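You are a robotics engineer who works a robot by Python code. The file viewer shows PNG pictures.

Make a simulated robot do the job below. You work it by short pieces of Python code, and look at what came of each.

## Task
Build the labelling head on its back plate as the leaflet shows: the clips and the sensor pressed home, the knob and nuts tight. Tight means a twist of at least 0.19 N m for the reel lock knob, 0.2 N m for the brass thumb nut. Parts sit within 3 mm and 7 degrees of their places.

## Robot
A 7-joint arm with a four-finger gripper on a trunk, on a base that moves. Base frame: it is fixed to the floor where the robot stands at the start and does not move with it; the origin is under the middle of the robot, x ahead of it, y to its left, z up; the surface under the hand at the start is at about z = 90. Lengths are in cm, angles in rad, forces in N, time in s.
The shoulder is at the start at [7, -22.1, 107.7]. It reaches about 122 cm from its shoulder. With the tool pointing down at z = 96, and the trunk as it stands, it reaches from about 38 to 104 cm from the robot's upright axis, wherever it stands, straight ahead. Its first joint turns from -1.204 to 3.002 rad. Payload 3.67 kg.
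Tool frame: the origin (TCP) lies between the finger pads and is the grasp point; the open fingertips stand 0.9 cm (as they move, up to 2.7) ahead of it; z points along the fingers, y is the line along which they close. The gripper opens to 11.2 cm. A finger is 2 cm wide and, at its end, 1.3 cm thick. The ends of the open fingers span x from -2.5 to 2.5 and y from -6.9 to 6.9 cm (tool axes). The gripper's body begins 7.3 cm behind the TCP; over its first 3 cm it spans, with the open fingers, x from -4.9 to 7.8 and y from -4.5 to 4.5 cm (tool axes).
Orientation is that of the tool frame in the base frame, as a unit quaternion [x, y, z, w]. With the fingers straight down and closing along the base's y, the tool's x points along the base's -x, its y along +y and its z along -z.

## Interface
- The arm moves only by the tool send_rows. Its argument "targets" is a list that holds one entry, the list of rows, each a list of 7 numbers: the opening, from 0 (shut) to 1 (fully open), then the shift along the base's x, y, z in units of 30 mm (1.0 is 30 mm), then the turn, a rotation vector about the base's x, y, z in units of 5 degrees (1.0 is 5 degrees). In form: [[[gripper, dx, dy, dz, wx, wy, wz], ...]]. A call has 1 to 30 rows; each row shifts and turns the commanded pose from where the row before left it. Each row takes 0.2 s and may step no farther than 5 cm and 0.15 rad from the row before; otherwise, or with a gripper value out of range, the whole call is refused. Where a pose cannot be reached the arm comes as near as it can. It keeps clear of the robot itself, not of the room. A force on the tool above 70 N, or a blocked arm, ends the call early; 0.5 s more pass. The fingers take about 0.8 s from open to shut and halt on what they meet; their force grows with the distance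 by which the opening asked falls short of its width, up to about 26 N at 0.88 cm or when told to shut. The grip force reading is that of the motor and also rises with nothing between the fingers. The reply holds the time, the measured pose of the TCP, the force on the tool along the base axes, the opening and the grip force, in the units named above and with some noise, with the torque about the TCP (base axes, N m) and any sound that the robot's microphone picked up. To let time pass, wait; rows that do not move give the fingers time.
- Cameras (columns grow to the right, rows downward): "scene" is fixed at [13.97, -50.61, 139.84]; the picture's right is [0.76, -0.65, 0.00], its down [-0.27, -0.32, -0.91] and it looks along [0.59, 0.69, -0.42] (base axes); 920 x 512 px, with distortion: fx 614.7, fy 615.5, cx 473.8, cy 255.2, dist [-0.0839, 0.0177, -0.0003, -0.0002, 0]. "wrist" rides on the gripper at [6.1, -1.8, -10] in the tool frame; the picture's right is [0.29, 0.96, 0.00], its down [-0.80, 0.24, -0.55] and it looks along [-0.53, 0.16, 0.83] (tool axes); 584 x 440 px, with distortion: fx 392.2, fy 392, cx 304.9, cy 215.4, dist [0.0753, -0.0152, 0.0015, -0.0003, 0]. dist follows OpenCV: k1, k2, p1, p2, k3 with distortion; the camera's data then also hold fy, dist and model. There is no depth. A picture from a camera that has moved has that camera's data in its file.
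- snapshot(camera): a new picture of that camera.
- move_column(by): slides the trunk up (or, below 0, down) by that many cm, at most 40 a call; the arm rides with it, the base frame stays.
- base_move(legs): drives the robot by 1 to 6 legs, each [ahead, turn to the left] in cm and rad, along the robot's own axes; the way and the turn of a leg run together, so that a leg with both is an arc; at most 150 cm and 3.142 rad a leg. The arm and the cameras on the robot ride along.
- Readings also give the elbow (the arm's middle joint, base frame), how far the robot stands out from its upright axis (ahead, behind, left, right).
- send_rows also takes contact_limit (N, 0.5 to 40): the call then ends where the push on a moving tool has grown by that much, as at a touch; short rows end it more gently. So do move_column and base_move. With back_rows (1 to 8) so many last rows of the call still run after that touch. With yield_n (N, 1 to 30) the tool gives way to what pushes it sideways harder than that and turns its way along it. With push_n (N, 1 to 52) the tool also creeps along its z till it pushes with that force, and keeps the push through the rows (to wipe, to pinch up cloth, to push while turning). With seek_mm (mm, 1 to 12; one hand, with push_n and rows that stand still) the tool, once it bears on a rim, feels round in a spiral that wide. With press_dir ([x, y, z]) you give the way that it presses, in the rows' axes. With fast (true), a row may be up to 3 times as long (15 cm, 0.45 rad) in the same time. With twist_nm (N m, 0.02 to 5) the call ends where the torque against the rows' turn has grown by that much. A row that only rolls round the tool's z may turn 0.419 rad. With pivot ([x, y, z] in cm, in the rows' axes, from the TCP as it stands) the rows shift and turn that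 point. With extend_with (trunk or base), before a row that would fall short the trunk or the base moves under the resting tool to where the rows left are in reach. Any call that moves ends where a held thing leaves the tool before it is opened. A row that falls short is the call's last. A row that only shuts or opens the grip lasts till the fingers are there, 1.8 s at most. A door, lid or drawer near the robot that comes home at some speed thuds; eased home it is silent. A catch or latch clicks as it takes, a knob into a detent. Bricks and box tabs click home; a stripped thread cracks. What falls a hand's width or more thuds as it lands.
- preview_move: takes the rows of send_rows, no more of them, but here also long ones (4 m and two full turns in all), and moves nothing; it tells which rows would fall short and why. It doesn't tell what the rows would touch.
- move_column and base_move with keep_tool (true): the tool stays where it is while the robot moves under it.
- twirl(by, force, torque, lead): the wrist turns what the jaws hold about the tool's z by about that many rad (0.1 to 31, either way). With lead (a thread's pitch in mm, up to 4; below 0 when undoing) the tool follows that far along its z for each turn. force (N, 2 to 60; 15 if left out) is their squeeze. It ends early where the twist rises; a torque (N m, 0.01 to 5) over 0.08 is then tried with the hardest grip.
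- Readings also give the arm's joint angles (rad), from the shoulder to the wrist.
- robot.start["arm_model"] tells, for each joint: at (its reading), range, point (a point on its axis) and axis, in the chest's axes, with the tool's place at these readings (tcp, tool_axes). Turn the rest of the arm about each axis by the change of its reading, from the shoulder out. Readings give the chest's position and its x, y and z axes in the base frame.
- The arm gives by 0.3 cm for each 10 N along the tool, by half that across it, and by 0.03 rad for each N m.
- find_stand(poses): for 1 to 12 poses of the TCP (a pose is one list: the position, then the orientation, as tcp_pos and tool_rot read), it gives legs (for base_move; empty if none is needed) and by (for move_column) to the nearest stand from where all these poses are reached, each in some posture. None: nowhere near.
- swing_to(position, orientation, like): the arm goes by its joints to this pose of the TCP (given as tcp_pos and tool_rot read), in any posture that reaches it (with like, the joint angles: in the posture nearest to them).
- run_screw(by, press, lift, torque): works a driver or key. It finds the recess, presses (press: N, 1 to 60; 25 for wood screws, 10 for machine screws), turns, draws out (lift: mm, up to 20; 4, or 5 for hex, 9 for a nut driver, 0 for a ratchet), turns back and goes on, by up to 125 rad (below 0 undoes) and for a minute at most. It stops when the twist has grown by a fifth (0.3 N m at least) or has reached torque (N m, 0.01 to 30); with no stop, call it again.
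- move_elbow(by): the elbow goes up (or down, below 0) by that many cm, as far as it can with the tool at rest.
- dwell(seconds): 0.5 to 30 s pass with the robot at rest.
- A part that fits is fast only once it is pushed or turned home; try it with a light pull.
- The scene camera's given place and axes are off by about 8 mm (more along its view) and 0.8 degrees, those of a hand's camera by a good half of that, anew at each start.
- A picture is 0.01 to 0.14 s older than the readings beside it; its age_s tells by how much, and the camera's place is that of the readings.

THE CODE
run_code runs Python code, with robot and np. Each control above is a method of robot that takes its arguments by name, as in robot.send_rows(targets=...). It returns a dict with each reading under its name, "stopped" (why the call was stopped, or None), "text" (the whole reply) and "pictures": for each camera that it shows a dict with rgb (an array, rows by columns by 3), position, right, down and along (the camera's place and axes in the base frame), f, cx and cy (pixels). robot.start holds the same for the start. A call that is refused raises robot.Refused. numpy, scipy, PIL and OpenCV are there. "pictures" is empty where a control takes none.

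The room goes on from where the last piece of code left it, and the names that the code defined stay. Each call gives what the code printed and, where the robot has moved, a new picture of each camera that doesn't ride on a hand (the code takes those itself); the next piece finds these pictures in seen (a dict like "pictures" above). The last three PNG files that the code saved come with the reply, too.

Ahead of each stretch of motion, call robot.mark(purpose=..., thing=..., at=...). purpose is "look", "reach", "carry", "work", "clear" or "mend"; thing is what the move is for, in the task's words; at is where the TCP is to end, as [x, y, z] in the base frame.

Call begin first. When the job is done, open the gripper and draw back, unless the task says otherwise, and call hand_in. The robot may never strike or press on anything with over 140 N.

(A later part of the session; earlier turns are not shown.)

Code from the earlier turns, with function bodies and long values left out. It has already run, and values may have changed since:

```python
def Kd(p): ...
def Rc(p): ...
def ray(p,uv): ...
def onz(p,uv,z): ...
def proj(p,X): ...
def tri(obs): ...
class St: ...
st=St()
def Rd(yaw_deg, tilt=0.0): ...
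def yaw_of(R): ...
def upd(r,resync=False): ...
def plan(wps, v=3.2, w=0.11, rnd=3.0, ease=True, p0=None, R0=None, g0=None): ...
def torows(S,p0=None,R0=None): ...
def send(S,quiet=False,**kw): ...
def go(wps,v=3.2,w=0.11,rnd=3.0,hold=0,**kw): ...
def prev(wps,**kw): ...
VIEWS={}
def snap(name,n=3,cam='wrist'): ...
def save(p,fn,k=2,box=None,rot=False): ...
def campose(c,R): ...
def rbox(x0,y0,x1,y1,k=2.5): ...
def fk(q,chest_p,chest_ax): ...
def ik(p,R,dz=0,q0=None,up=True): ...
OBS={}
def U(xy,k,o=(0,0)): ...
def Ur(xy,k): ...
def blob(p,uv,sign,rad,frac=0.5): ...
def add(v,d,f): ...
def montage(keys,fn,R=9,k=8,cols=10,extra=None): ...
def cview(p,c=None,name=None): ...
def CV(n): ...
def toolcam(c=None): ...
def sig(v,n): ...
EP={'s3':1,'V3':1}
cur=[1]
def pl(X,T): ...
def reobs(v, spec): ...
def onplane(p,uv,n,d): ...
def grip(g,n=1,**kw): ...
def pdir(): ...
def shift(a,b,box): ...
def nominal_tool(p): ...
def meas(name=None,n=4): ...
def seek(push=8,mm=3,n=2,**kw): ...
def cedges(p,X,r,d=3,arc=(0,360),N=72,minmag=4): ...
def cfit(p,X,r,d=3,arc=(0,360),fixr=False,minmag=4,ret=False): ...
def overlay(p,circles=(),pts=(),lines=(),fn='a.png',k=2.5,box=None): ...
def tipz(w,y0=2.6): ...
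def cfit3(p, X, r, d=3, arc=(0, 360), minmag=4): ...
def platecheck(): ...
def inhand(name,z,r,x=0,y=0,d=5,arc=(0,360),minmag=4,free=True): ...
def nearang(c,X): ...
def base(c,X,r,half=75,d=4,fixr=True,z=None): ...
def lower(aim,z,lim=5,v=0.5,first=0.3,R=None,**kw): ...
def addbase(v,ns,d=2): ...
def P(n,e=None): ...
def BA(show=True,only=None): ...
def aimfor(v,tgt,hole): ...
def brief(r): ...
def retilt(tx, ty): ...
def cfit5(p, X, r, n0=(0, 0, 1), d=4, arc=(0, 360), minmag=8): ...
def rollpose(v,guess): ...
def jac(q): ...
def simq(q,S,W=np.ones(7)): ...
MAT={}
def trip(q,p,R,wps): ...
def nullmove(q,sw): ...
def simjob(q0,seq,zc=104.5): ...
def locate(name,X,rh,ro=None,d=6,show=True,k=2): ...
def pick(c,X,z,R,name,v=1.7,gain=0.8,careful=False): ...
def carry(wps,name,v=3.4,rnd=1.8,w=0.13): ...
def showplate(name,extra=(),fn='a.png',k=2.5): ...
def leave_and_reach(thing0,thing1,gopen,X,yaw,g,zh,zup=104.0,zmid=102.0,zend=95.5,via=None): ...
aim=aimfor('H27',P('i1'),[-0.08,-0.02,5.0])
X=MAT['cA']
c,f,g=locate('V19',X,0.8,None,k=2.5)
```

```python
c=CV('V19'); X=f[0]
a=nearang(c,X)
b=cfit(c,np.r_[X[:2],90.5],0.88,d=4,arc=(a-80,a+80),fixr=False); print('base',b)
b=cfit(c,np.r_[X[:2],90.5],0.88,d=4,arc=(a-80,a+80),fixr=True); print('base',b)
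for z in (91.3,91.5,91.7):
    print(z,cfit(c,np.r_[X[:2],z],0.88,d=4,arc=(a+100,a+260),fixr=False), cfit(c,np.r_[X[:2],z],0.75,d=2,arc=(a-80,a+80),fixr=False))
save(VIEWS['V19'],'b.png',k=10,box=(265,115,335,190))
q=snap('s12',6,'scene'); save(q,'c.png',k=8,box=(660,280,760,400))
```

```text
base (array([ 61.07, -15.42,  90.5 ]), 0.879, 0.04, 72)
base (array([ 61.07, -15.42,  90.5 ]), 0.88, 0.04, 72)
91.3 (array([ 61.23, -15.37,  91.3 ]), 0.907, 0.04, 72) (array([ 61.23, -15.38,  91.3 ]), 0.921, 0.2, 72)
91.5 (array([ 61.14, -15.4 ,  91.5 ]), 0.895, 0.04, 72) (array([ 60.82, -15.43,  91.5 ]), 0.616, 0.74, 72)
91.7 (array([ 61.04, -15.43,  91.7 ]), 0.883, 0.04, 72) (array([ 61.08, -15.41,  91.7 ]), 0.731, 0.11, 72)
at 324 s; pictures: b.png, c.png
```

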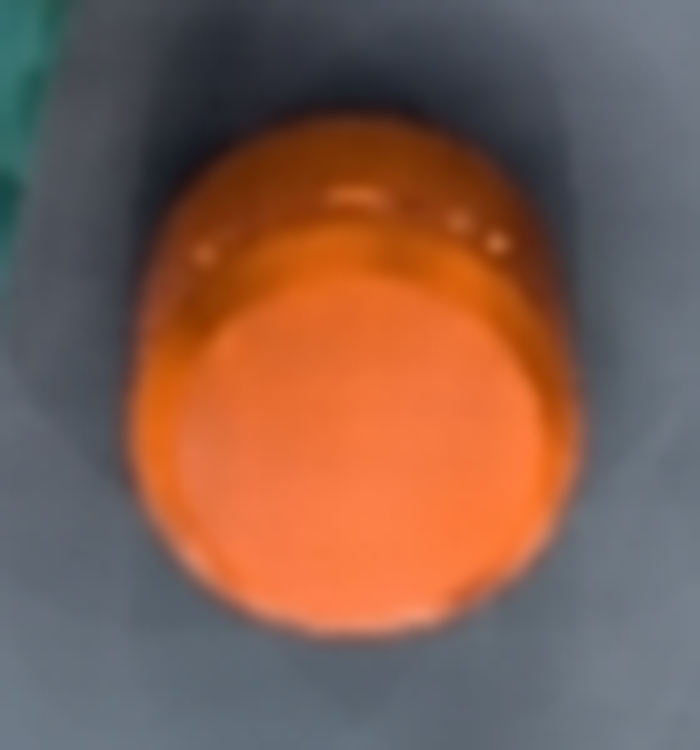

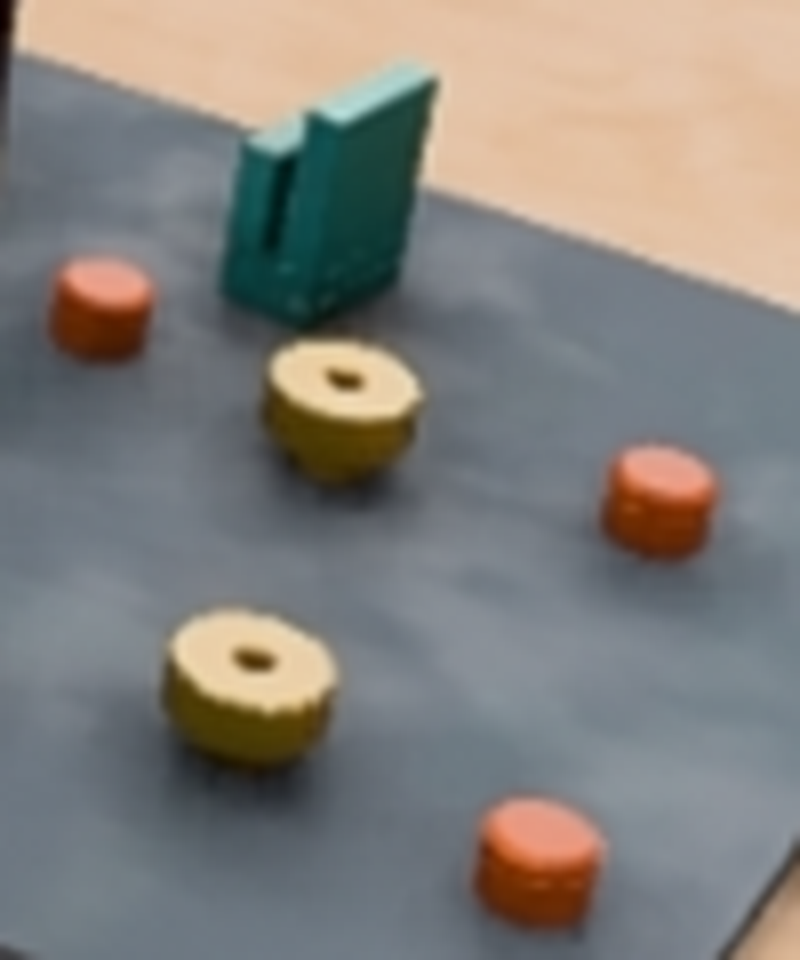

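```python
X=np.array([61.07,-15.42,91.7])
r=pick(c,X,93.42,Rd(0),'G14',careful=True)
print(inhand('G14',1.7,0.73,d=5), inhand('G14',1.7,0.73,d=5,free=False))
save(VIEWS['G14'],'a.png',k=5,box=(220,80,400,260))
```

```text
t 325.5 p [61.12, -15.43, 93.4] yaw 0.2 tilt(0.004,0.002) F [-0.2, 0.1, 0.5] T [-0.01, 0.01, 0.01] w 3.04 gf 0.1 elbow z 161.41 [] stop 
t 326.2 p [61.14, -15.29, 93.45] yaw -0.2 tilt(0.002,0.004) F [0.3, -0.2, 0.2] T [-0.01, -0.01, -0.02] w 1.4 gf 25.6 elbow z 161.41 ['mean force: [-0.1, 0.12, 0.05]'] stop 
tool [ 61.19 -15.34  93.31]
(array([ 0.42, -0.19,  0.73]), 0.4, 67) (array([-0.03,  0.19,  1.7 ]), 0.71, 1.24, 70)
at 326 s; pictures: scene, a.png
```

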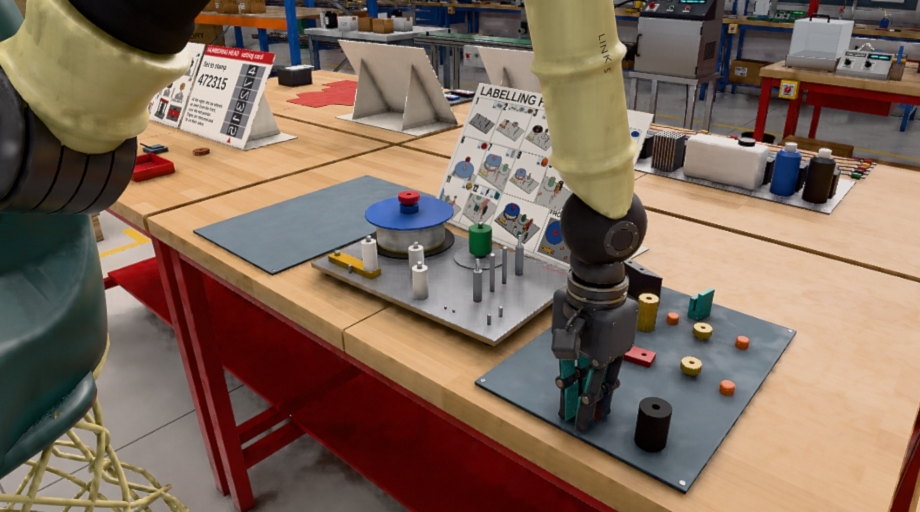

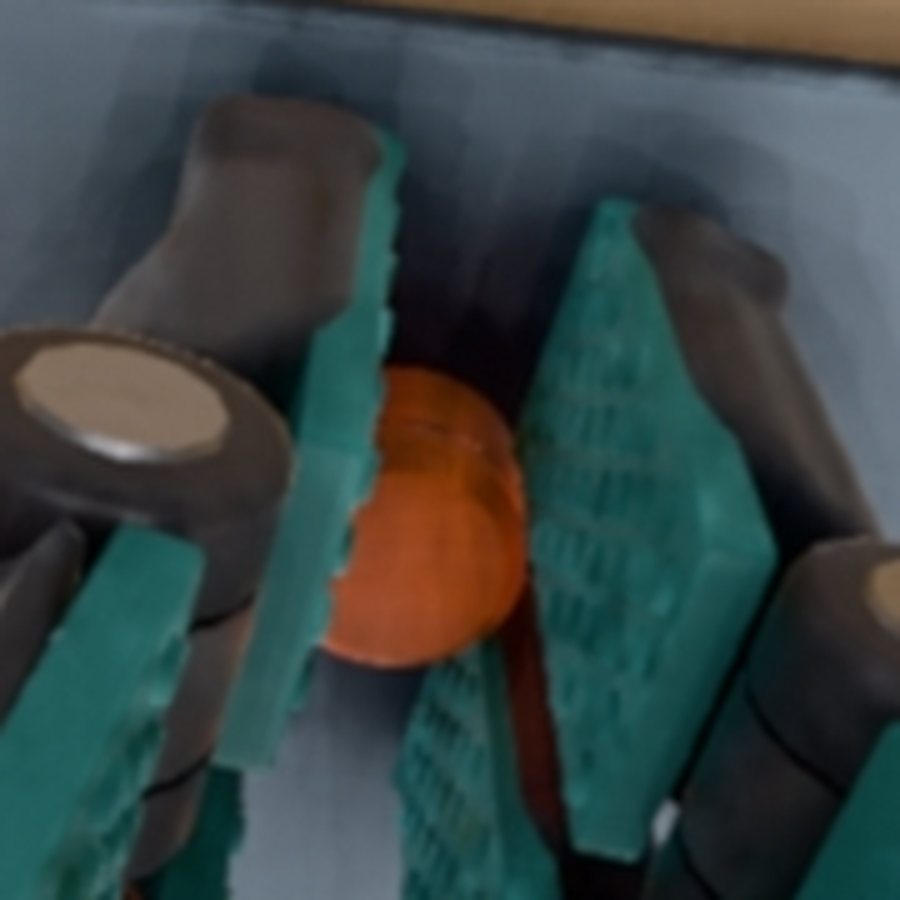

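```python
T=P('i1'); p0=st.p.copy()
robot.mark(purpose='carry',thing='clip',at=[float(T[0]),float(T[1]),100.0])
r=carry([(np.r_[p0[:2],97.5],None,0.0),(np.r_[T[0],T[1]-10,103.2],Rd(9),0.0),(np.r_[T[:2],103.2],Rd(12),0.0),(np.r_[T[:2],101.9],None,0.0)],'H29')
c=showplate('H29',extra=[(np.r_[T[:2],97.1],1.19)])
print(inhand('H29',2.85,0.89,d=4,arc=(-50,50),free=False))
```

```text
j1 max 2.83 [ 2.67  0.18 -0.34  2.39  0.02 -0.25 -0.14]
t 329.6 p [61.52, 18.71, 101.68] yaw 12.3 tilt(-0.004,0.002) F [-0.1, -0.8, 0.5] T [0.01, 0.02, 0.0] w 1.4 gf 25.7 elbow z 169.66 ['mean force: [-0.26, 0.02, -0.22]'] stop 
(array([-0.01, -0.  ,  2.85]), 0.853, 0.04, 57)
at 330 s; pictures: scene, a.png
```

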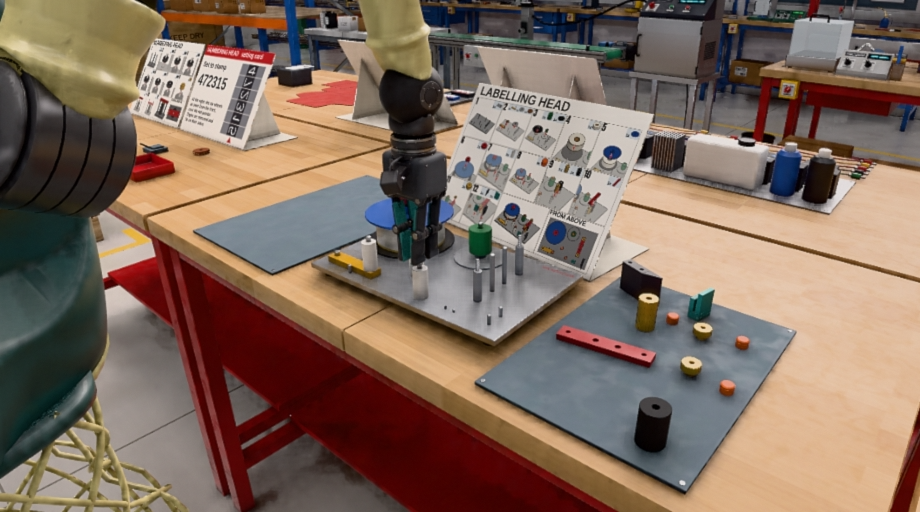

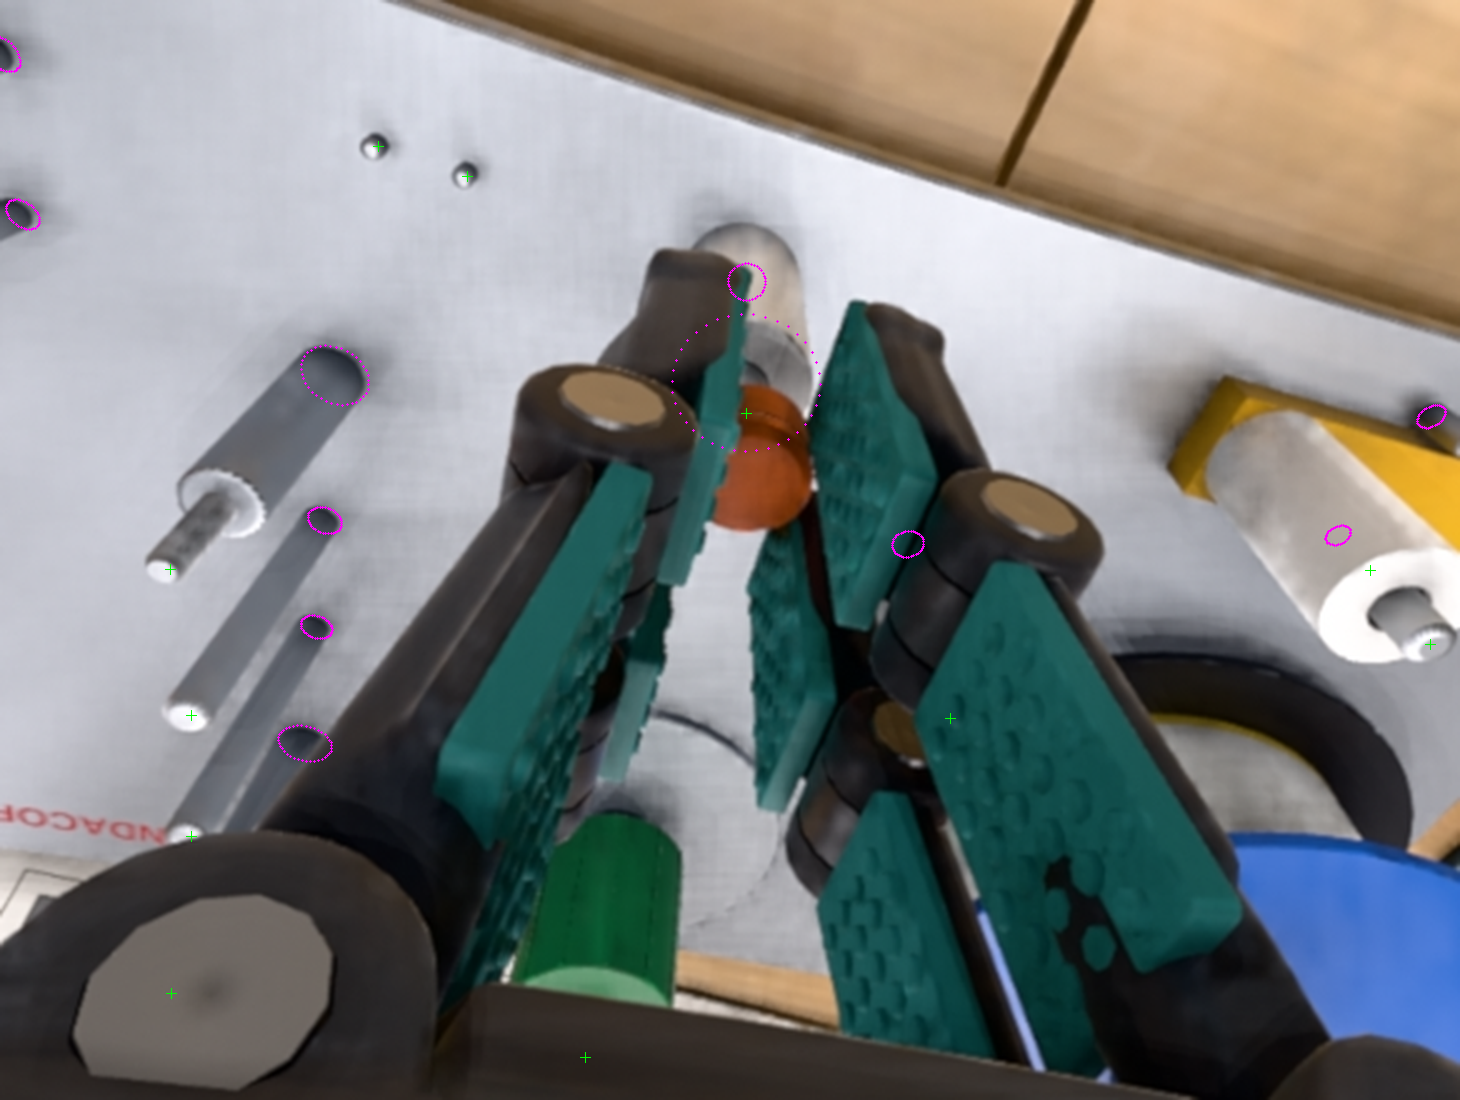

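```python
add('H29',dict(b1=(162,571,1,7),n1=(186,717,1,8),yp2=(1429,644,1,8)),lambda x:U(x,2.5))
addbase('H29',['b1','n1','n2','pb'],d=3)
BA(only=['H29'])
print(aimfor('H29',P('i1'),[-0.05,0,2.85]))
print(inhand('H29',2.85,0.88,d=4,arc=(-30,50),free=False), inhand('H29',1.8,0.88,d=4,arc=(100,220),free=False))
```

```text
cost 116.6 n 420 wt [ 0.43 -0.09  0.02] [0.03 0.02 0.06] wr [-0.61 -0.15  0.01] [0.05 0.06 0.06] T {1: (array([ 0.88, -1.17]), 1.71)}
H29 [0.01 0.09 0.  ] [ 0.12  0.04 -0.2 ]
b1 [67.5  12.03 99.22] [0.03 0.04 0.06] H27(-0.4,0.1) H27_b(0.3,0.0) H29(0.6,-0.8) H29_b(-0.3,-0.4) V1_b(0.4,0.1) V2(-0.2,2.2) V2_b(-0.3,-0.1) V3b_b(-0.2,-0.2) s2(0.3,0.0) s3(0.6,-0.3) w0(0.3,0.7) w0_b(-0.0,-0.1)
n1 [71.18 12.82 98.56] [0.03 0.04 0.06] H27(0.1,-0.1) H27_b(0.4,0.4) H29(-0.2,-0.7) H29_b(-0.1,0.2) V1(-0.7,-0.3) V1_b(0.4,0.2) V2(0.9,0.6) V2_b(-0.4,-0.1) V3b_b(-0.2,-0.2) s2(0.1,0.1) s3(0.2,0.1) w0(0.0,0.4) w0_b(-0.0,-0.0)
n2 [74.37 13.5  98.55] [0.04 0.04 0.06] H27(-0.9,0.0) H27_b(0.3,0.2) H29_b(0.1,0.1) V1(-0.2,-0.3) V1_b(0.4,0.0) V2(0.7,0.8) V2_b(-0.3,-0.3) s2(-0.1,-0.1) s3(0.1,0.2) w0_b(-0.0,-0.1)
pb [67.02  6.23 93.69] [0.03 0.04 0.07] H27(-1.6,-1.8) H27_b(0.5,0.2) H29_b(-0.1,0.3) V2(0.1,0.2) V2_b(-0.6,0.0) V3(-0.0,-0.2) V3b(0.7,0.7) V3b_b(-0.6,-0.1) V4(-0.1,0.2) s2(-0.1,0.5) s3(-0.0,0.3) w0(0.2,-0.6) w0_b(0.1,0.2)
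yp2 [59.38 29.88 99.25] [0.04 0.04 0.06] H21(0.2,0.0) H24(0.1,-0.1) H25(0.1,0.0) H27(-0.2,-0.1) H29(0.0,0.3) s11(-0.1,0.1)
off [-0.07 -0.19] tool-cmd [ 0.03  0.17 -0.25]
[61.44 18.42]
(array([-0.01, -0.  ,  2.85]), 0.854, 0.03, 71) (array([ 0.  , -0.02,  1.8 ]), 0.963, 0.3, 69)
at 330 s; pictures: none, as the robot has not moved
```

```python
add('H28',dict(i1=(601,472,1,13)),lambda x:U(x,2.0))
c=CV('H28'); f=cfit(c,onz(c,U((601,472),2),98.0),0.38,d=4); print(f); OBS['H28','i1']=proj(c,f[0]+[0,0,0.08])
addbase('H28',['b1','n1','n2'],d=3)
BA(only=['H28'])
c=CV('H28'); print(c['tp'], c['Rt'].T@(P('i1')-c['tp']))
overlay(c,[(f[0],f[1])],[P('i1'),P('sr'),P('sl')],k=2)
```

```text
(array([61.7 , 18.61, 98.  ]), 0.295, 0.15, 72)
cost 120.9 n 428 wt [ 0.44 -0.09  0.02] [0.03 0.02 0.06] wr [-0.61 -0.17 -0.  ] [0.05 0.06 0.05] T {1: (array([ 0.88, -1.17]), 1.69)}
H28 [-0.09  0.04 -0.06] [-0.   -0.08  0.06]
b1 [67.5  12.02 99.22] [0.03 0.04 0.06] H27(-0.4,0.1) H27_b(0.3,-0.1) H28_b(0.1,0.2) H29(0.6,-0.8) H29_b(-0.4,-0.4) V1_b(0.3,0.0) V2(-0.2,2.2) V2_b(-0.3,-0.2) V3b_b(-0.1,-0.2) s2(0.3,0.1) s3(0.6,-0.3) w0(0.3,0.7) w0_b(-0.1,-0.1)
i1 [61.52 18.6  98.1 ] [0.03 0.04 0.06] H20(0.1,0.4) H23(-0.9,0.1) H23_b(0.1,0.2) H27_b(0.6,0.4) H28(0.0,-1.0) V1(-0.2,-0.1) V1_b(0.1,0.2) V2(0.3,0.3) V2_b(-0.7,-0.4) s11(0.1,-0.2) s2(-0.3,0.2) s3(-0.0,0.0)
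n1 [71.18 12.81 98.57] [0.03 0.04 0.06] H27(0.0,-0.2) H27_b(0.4,0.3) H28_b(0.1,0.4) H29(-0.2,-0.7) H29_b(-0.1,0.1) V1(-0.8,-0.4) V1_b(0.3,0.1) V2(0.9,0.6) V2_b(-0.4,-0.2) V3b_b(-0.1,-0.3) s2(0.1,0.1) s3(0.2,0.1) w0(0.0,0.4) w0_b(-0.0,-0.1)
n2 [74.37 13.49 98.56] [0.04 0.04 0.06] H27(-0.8,0.1) H27_b(0.4,0.2) H28_b(-0.1,0.1) H29_b(0.1,0.1) V1(-0.2,-0.3) V1_b(0.4,-0.0) V2(0.7,0.8) V2_b(-0.3,-0.3) s2(-0.1,-0.1) s3(0.1,0.2) w0_b(-0.0,-0.1)
[61.42 18.54 97.24] [-0.11  0.05 -0.86]
at 330 s; pictures: a.png
```

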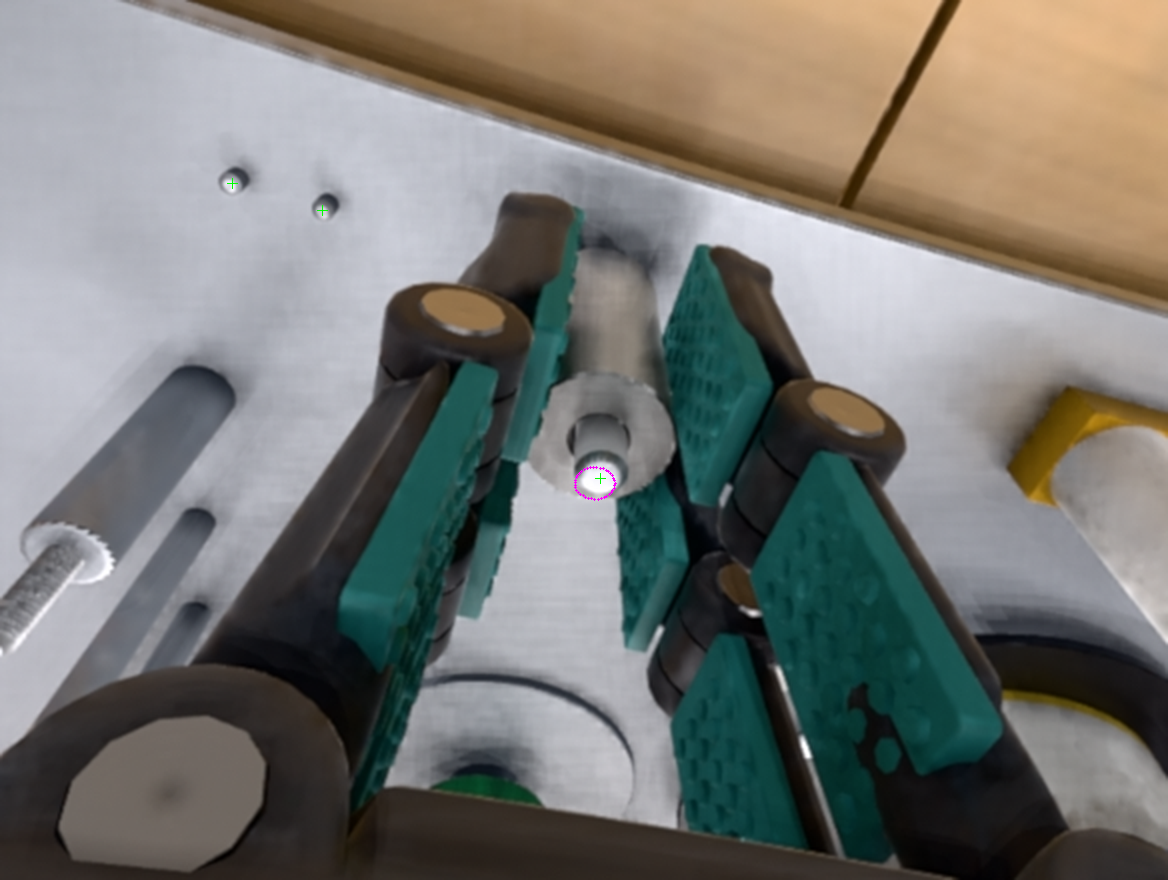

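```python
del OBS['H28','i1']
r=lower([61.47,18.49],99.6,lim=5,v=0.35)
print(r['text'])
tp,Rt=meas('H30',4); print(tp); save(VIEWS['H30'],'a.png',k=5,box=(220,80,400,260))
```

```text
t 331.5 p [61.54, 18.49, 100.22] yaw 12.3 tilt(-0.000,0.004) F [-1.8, 0.1, 1.2] T [0.06, -0.04, -0.01] w 1.4 gf 25.8 elbow z 168.46 ['heard: snap'] stop stopped in row 7: the force on the tool changed by as much as was asked; the commanded pose now lies on the ro
clock: 331.5
tcp_pos: [61.54, 18.49, 100.22]
tool_rot: [-0.107, 0.994, 0.002, 0.0]
ft_force: [-1.8, 0.1, 1.2]
torque: [0.06, -0.04, -0.01]
width: 1.4
grasp_force: 25.8
joint angles: [2.637, 0.194, -0.335, 2.389, 0.012, -0.216, -0.145]
elbow: [47.71, 17.48, 168.46]
joints allow a turn about the tool's z of: [3.316, -4.014]
trunk travel left (down, up): [-70.6, 13.4]
robot x, y, heading: [1.77, 31.49, 0.461]
stands out: [53.7, 28.0, 30.0, 44.5]
chest position: [1.85, 31.67, 125.76]
chest axes: [[0.8933, 0.4494, 0.0], [-0.4494, 0.8933, 0.0001], [0.0, -0.0001, 1.0]]
heard: snap
stopped in row 7: the force on the tool changed by as much as was asked; the commanded pose now lies on the row's line, as far along as the tool got
[ 61.55  18.53 100.18]
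at 331 s; pictures: scene, a.png
```

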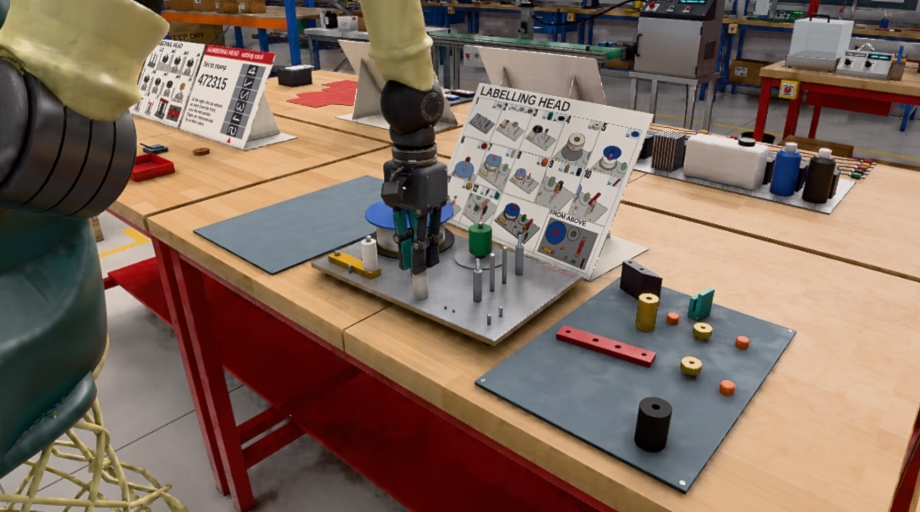

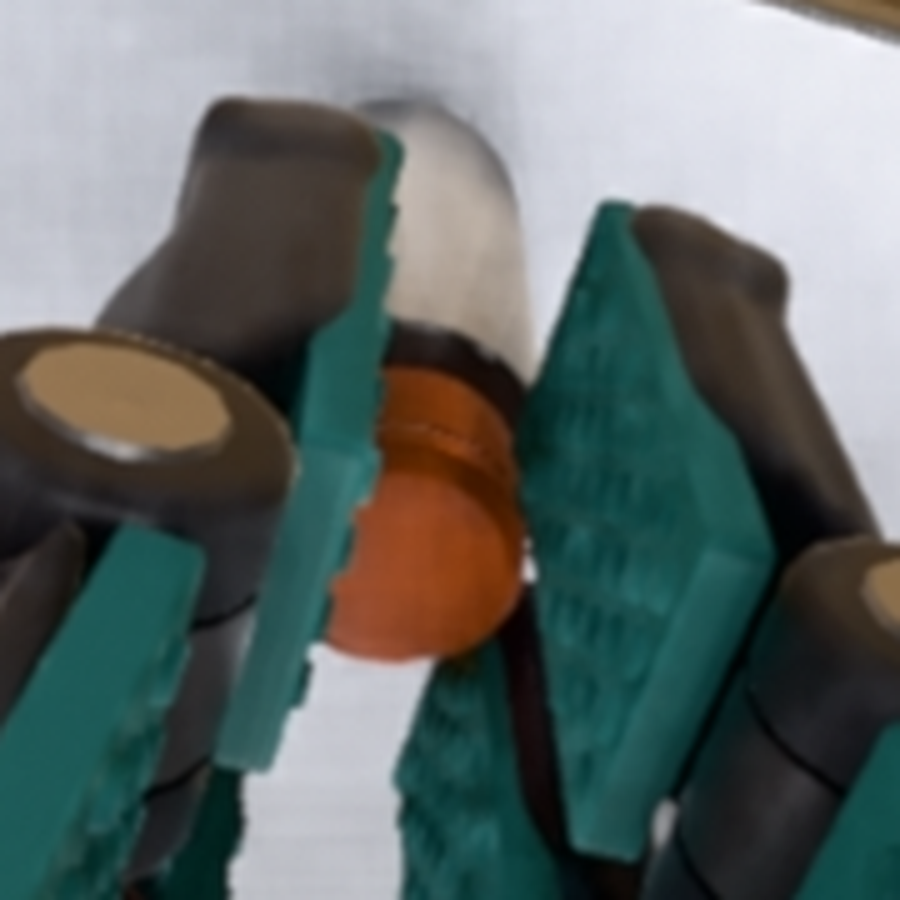

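```python
robot.mark(purpose='work',thing='clip',at=[61.5,18.5,100.1])
def press(n=12,rows=3):
    R=st.R; xy=st.p[:2].copy(); r=robot.send_rows(targets=[[[st.g,0,0,0,0,0,0]]*rows],push_n=n); upd(r,True); st.R=R; st.p[:2]=xy; brief(r)
    print([l for l in r['text'].split('\n') if not any(l.startswith(k) for k in ('clock','tcp_pos','tool_rot','ft_force','torque','width','grasp','joint','elbow','trunk','robot x','stands','chest'))]); return r
r=press(14,4)
tp,Rt=meas('H31',4); print(tp); save(VIEWS['H31'],'a.png',k=5,box=(220,80,400,260))
```

```text
t 332.4 p [61.54, 18.49, 100.22] yaw 12.2 tilt(0.002,0.000) F [-0.8, 0.6, 15.1] T [0.02, -0.05, 0.0] w 1.4 gf 26.0 elbow z 168.76 ['mean force: [-1.06, 0.14, 11.51]'] stop 
['mean force: [-1.06, 0.14, 11.51]']
[ 61.53  18.52 100.14]
at 332 s; pictures: scene, a.png
```

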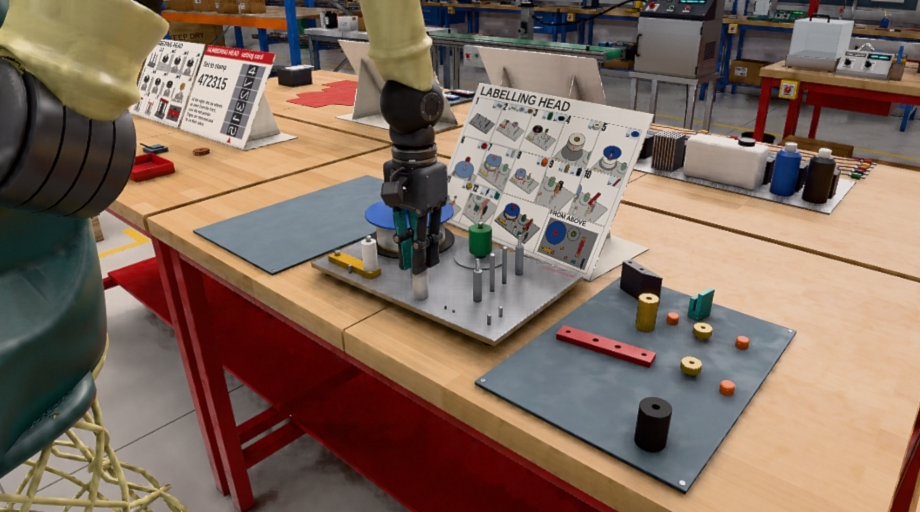

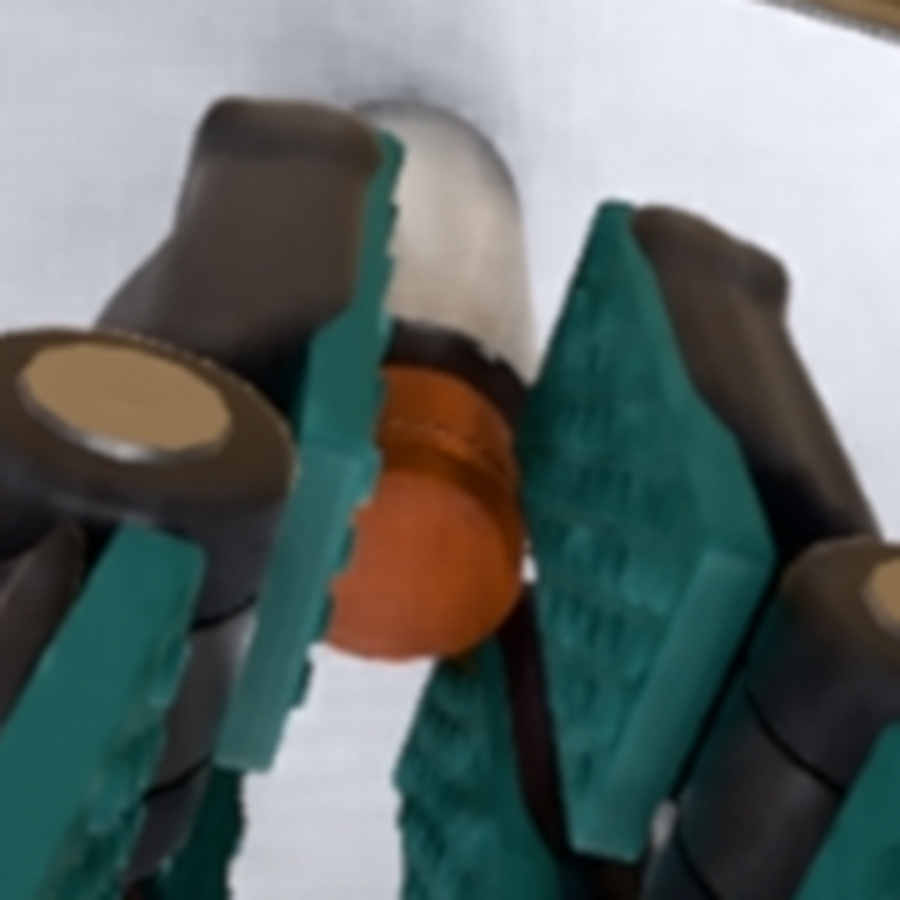

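```python
def relax(F):
    z=st.mp[2]; st.p[2]=z-0.03*F
    return [(np.r_[st.p[:2],z],st.R,st.g)]
def leave2(thing0,thing1,gopen,wps,at,F=0,v=3.6,w=0.13,rnd=1.6,zup=103.0,jmax=2.97):
    S0=relax(F) if F else []
    p0=S0[-1][0] if S0 else st.p.copy()
    W=[(np.r_[p0[:2],zup],None,gopen)]+wps
    Q=simq(st.last['joint angles'],plan(W,v=1.5,w=0.06)); print('j1 max %.2f'%Q[:,0].max(),Q[-1])
    if Q[:,0].max()>jmax: print('not moved'); return None
    robot.mark(purpose='clear',thing=thing0,at=[float(p0[0]),float(p0[1]),zup])
    send(S0+[(p0.copy(),st.R,gopen)])
    robot.mark(purpose='reach',thing=thing1,at=[float(a) for a in at])
    return go(W,v=v,w=w,rnd=rnd,hold=2)
def capfit(name,X,k=2):
    p=snap(name,6); EP[name]=cur[0]; c=CV(name); f=cfit(c,np.r_[X[:2],91.65],0.88,d=7)
    a=nearang(c,f[0]); b=cfit(c,np.r_[f[0][:2],90.5],0.88,d=4,arc=(a-80,a+80),fixr=True); t=cfit(c,f[0],0.88,d=3,arc=(a+100,a+260),fixr=True)
    print('base',b,'top',t,'moved',t[0]-X,'tool',c['tp'],'cmd',st.p,'read',st.mp); overlay(c,[(b[0],0.88),(t[0],0.88)],k=k); return c,(b[0]+t[0])/2
X=MAT['cB']
r=leave2('clip','clip',0.27,[(np.array([64.0,10.0,103.2]),Rd(6),0.27),(np.r_[X[:2]+[-0.8,2.0],99.5],Rd(-15),0.27),(np.r_[X[:2],98.2],None,0.27),(np.r_[X[:2],96.3],None,0.27)],np.r_[X[:2],93.4],F=15,zup=102.8)
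if r: c,Xc=capfit('V20',X); print(st.last['joint angles']); platecheck();
```

```text
j1 max 2.72 [ 2.62  0.73 -0.83  1.68 -0.05 -0.59 -0.28]
t 333.1 p [61.59, 18.46, 100.18] yaw 12.2 tilt(0.002,0.002) F [-0.6, -0.3, 0.3] T [-0.02, 0.02, 0.02] w 3.01 gf 0.0 elbow z 168.6 [] stop 
t 337.2 p [78.34, -24.23, 96.18] yaw -14.8 tilt(-0.003,0.006) F [0.2, -0.2, -0.1] T [0.01, 0.01, -0.01] w 3.01 gf 0.1 elbow z 157.47 ['mean force: [0.1, -0.36, -0.36]'] stop 
base (array([ 78.41, -24.03,  90.5 ]), 0.88, 0.04, 72) top (array([ 78.45, -24.02,  91.65]), 0.88, 0.05, 72) moved [0.14 0.06 0.  ] tool [ 78.38 -24.2   96.16] cmd [ 78.3  -24.08  96.3 ] read [ 78.34 -24.23  96.18]
[2.63, 0.712, -0.833, 1.71, -0.044, -0.578, -0.272]
plate {'cFR': array([-0.1 , -0.03], dtype=float32), 'pins': array([ 0.12, -0.02], dtype=float32), 'cFL': array([-0.05,  0.11], dtype=float32), 'cBR': array([-0.09,  0.05], dtype=float32)}
at 337 s; pictures: scene, a.png
```

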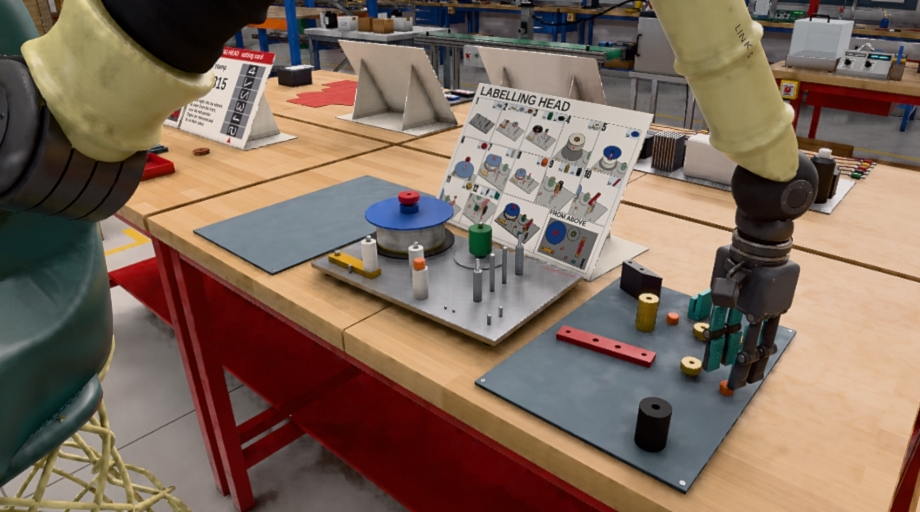

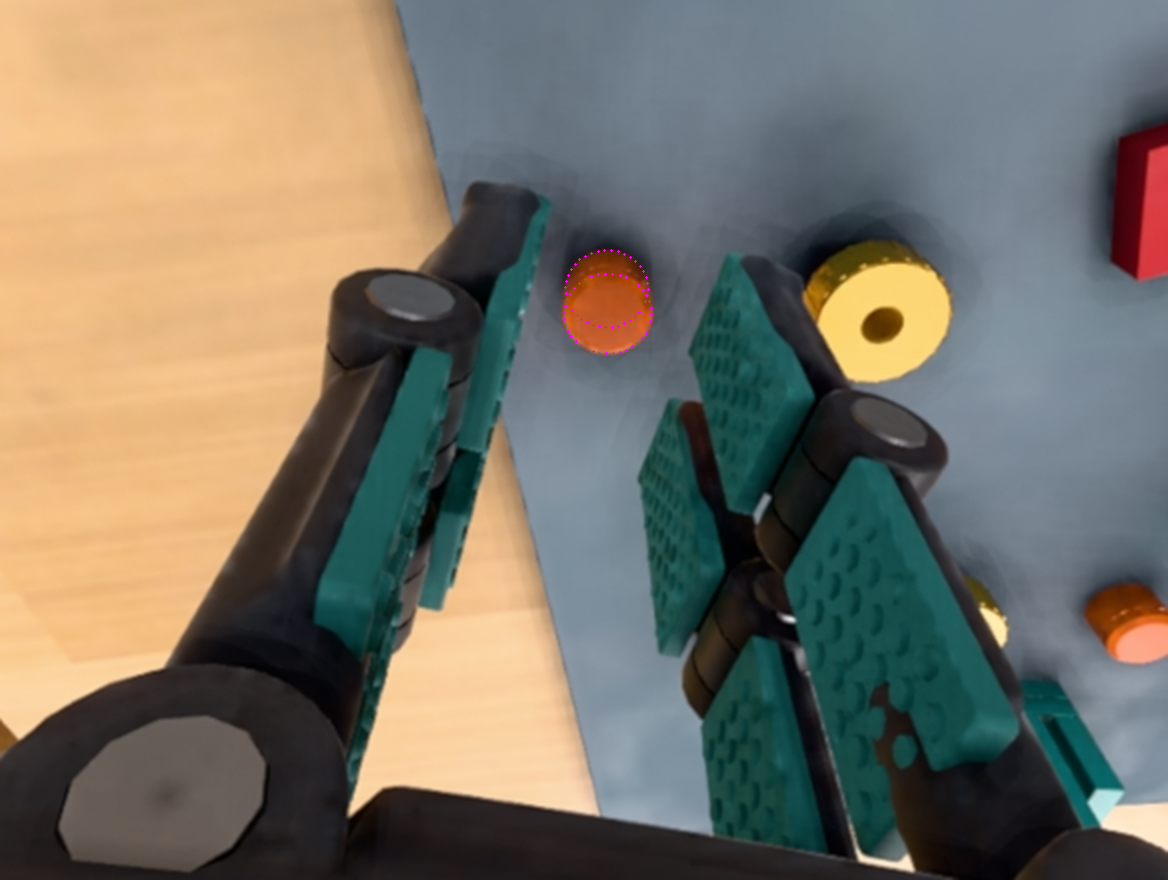

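```python
r=pick(c,Xc,93.42,Rd(-15),'G15',careful=True)
print(inhand('G15',2.85,0.88,d=4,arc=(-30,50),free=False))
if 1.25<r['width']<1.55:
    T=P('i2'); p0=st.p.copy()
    robot.mark(purpose='carry',thing='clip',at=[float(T[0]),float(T[1]),100.2])
    r=carry([(np.r_[p0[:2],97.5],None,0.0),(np.array([71.0,4.0,103.8]),Rd(18),0.0),(np.r_[T[:2],103.8],Rd(45),0.0),(np.r_[T[:2],101.9],None,0.0)],'H32')
    c=showplate('H32',extra=[(np.r_[T[:2],97.0],1.19)])
    print(inhand('H32',2.85,0.88,d=4,arc=(-30,50),free=False))
```

```text
t 338.8 p [78.54, -24.08, 93.48] yaw -14.8 tilt(-0.003,0.004) F [-0.1, -0.8, -0.3] T [-0.03, -0.08, 0.03] w 3.01 gf 0.1 elbow z 155.58 [] stop 
t 339.8 p [78.58, -24.0, 93.76] yaw -14.9 tilt(-0.001,0.008) F [-0.1, 1.3, 3.3] T [0.0, -0.02, 0.0] w 1.42 gf 25.2 elbow z 154.54 ['mean force: [-0.07, 0.19, 1.21]'] stop 
tool [ 78.59 -23.95  93.62]
(array([ 0.06, -0.05,  2.85]), 0.905, 0.07, 71)
j1 max 2.72 [ 2.63  0.18 -0.19  2.29 -0.2  -0.32 -0.39]
t 344.5 p [65.29, 24.93, 101.95] yaw 45.2 tilt(-0.001,-0.003) F [0.2, 0.3, 0.0] T [-0.02, -0.05, -0.01] w 1.42 gf 25.6 elbow z 168.38 ['mean force: [0.03, 0.13, -0.34]'] stop 
(array([ 0.17, -0.03,  2.85]), 0.784, 0.08, 72)
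at 345 s; pictures: scene, a.png
```

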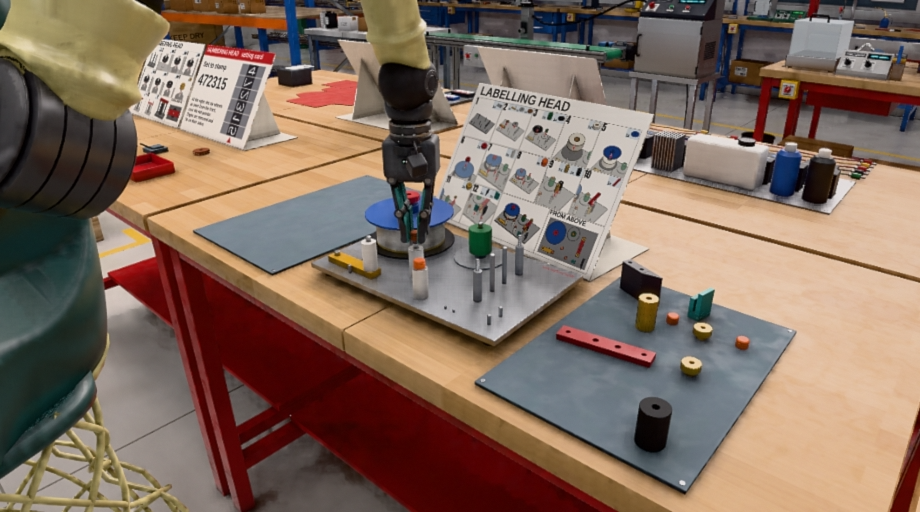

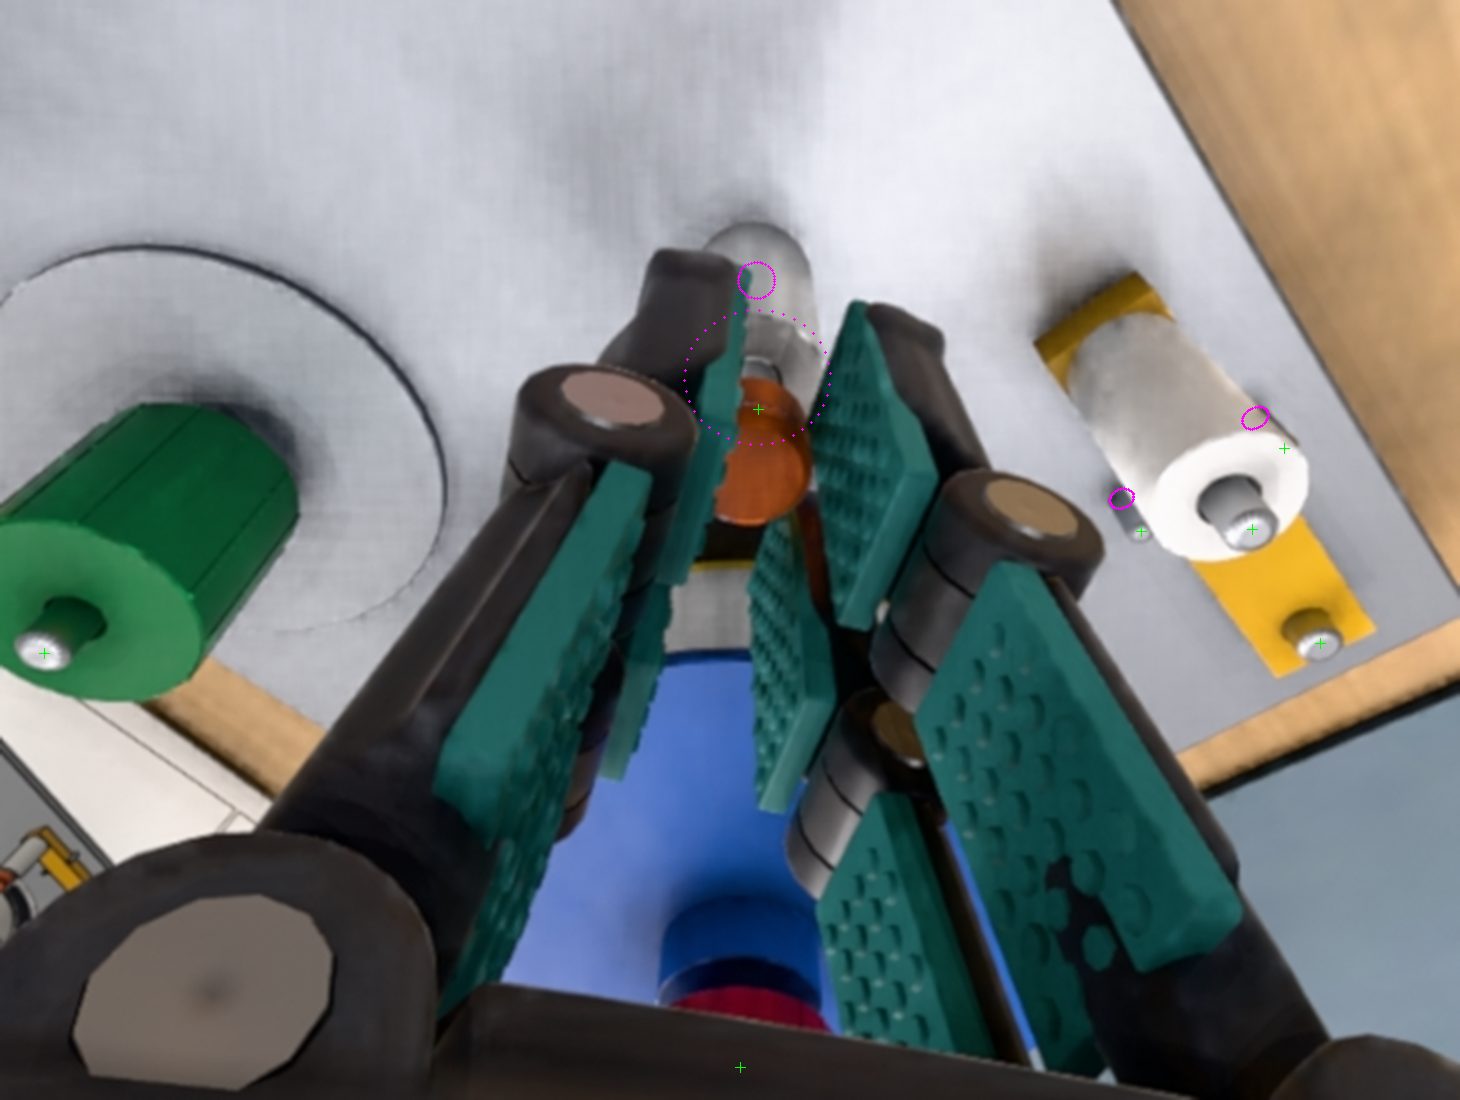

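```python
def capin(name):
    tc=toolcam(); tc['rgb']=VIEWS[name]['rgb']
    out=[]
    for z in (2.85,):
        b=cfit(tc,[0,0,z],0.87,d=5,arc=(-35,55),fixr=True); t=cfit(tc,[0,0,z-1.15],0.87,d=5,arc=(110,215),fixr=True); out+=[b,t]
    return out
for n in ('G14','H29','H30','G15','H32'): print(n,capin(n))
add('H32',dict(rw=(43,651,1,9),yp2=(1250,529,1,9),pv=(1319,643,1,7),stb=(1140,531,1,4)),lambda x:U(x,2.5))
BA(only=['H32'])
print(aimfor('H32',P('i2'),[-0.03,0,3.05]))
save(VIEWS['H32'],'a.png',k=5,box=(220,80,400,260))
```

```text
G14 [(array([-0.  , -0.  ,  2.85]), 0.87, 0.05, 67), (array([-0.06, -0.03,  1.7 ]), 0.87, 0.1, 72)]
H29 [(array([-0.03, -0.01,  2.85]), 0.87, 0.04, 67), (array([-0.03,  0.01,  1.7 ]), 0.87, 0.33, 72)]
H30 [(array([-0.  ,  0.  ,  2.85]), 0.87, 0.05, 68), (array([-0.03,  0.01,  1.7 ]), 0.87, 0.36, 72)]
G15 [(array([ 0.1 , -0.03,  2.85]), 0.87, 0.06, 69), (array([ 0.09, -0.05,  1.7 ]), 0.87, 0.24, 72)]
H32 [(array([ 0.08, -0.05,  2.85]), 0.87, 0.14, 68), (array([ 0.08, -0.07,  1.7 ]), 0.87, 0.26, 69)]
cost 125.0 n 434 wt [ 0.44 -0.09  0.02] [0.03 0.02 0.06] wr [-0.61 -0.14  0.01] [0.05 0.06 0.05] T {1: (array([ 0.88, -1.17]), 1.71)}
H32 [-0.14 -0.02  0.08] [0.01 0.01 0.03]
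pv [57.66 38.23 94.08] [0.04 0.05 0.07] H13(-0.0,-0.1) H18(0.1,0.3) H21(-0.7,0.4) H23(-0.2,-0.1) H24(-0.1,0.1) H25(0.3,0.4) H3(-0.4,-0.5) H32(1.3,-0.2) H4(-0.6,0.1) H5(-0.1,-0.0) V1(-0.2,-0.0) V1_b(-0.1,0.4) s2(0.2,0.8) s3(0.2,0.5)
rw [77.45 23.04 98.95] [0.04 0.04 0.07] H13(0.0,-0.0) H20(0.1,-0.1) H21(0.1,0.2) H25(0.1,-0.4) H27(0.2,0.3) H32(-0.0,0.0) V1(-0.1,0.0) V1_b(0.3,0.2) s2(0.2,-0.2) s3(-0.0,0.3)
stb [60.25 33.67 93.6 ] [0.04 0.04 0.07] H1(-0.1,0.1) H13(0.5,0.3) H20(-0.2,-0.2) H3(0.3,-0.1) H32(-2.1,0.2) H4(0.0,0.6) H5(0.3,-0.2) V1(-0.2,-0.3) V1_b(-0.1,0.1) s2(-0.0,0.3) s3(0.2,-0.2)
yp2 [59.39 29.87 99.24] [0.04 0.04 0.06] H21(0.2,0.0) H24(0.1,-0.1) H25(0.1,0.0) H27(-0.2,-0.1) H29(0.0,0.3) H32(0.1,-0.0) s11(-0.1,0.1)
off [0.02 0.06] tool-cmd [-0.03 -0.07  0.05]
[65.29 25.08]
at 345 s; pictures: a.png
```

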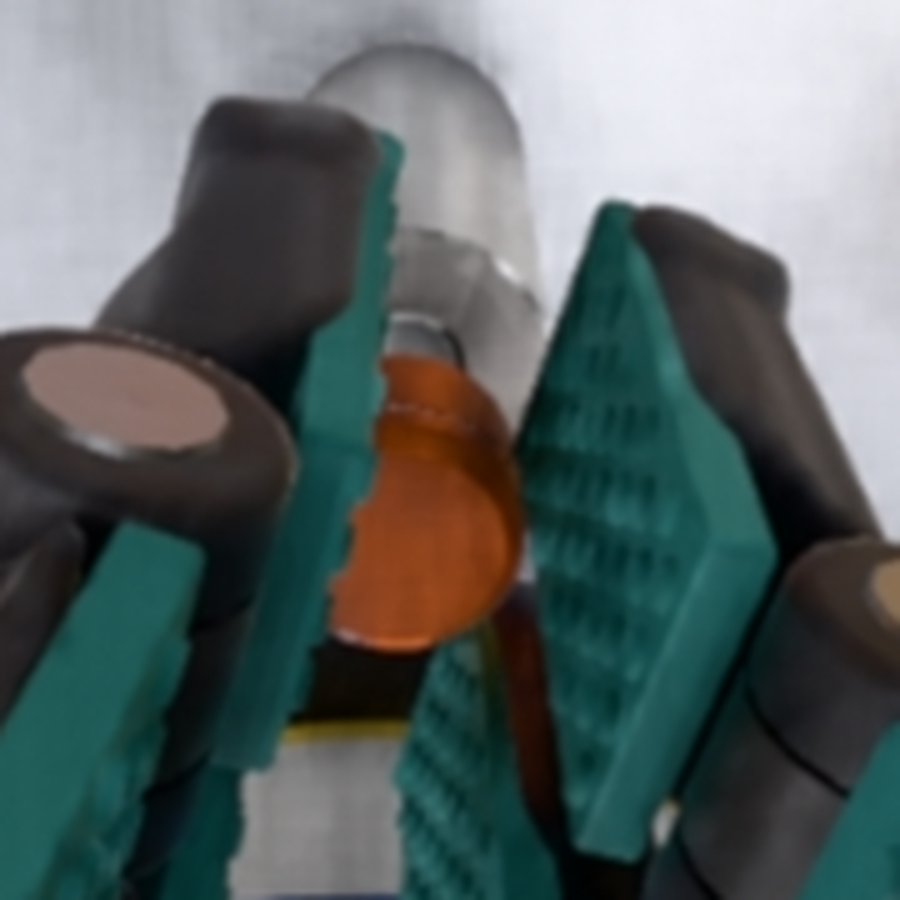

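```python
robot.mark(purpose='work',thing='clip',at=[65.28,25.05,100.35])
r=lower([65.28,25.06],99.5,lim=12,v=0.35)
print([l for l in r['text'].split('\n') if 'heard' in l])
tp,Rt=meas('H33',4); print(tp); save(VIEWS['H33'],'a.png',k=4,box=(220,80,400,260)); print(capin('H33'))
```

```text
t 346.5 p [65.18, 25.01, 100.5] yaw 45.2 tilt(-0.004,-0.002) F [-3.0, -3.0, 4.3] T [0.05, 0.16, -0.01] w 1.42 gf 25.8 elbow z 167.3 ['heard: snap'] stop stopped in row 8: the force on the tool changed by as much as was asked; the commanded pose now lies on the ro
['heard: snap']
[ 65.16  25.03 100.45]
[(array([ 0.1 , -0.03,  2.85]), 0.87, 0.06, 69), (array([ 0.07, -0.06,  1.7 ]), 0.87, 0.32, 68)]
at 347 s; pictures: scene, a.png
```

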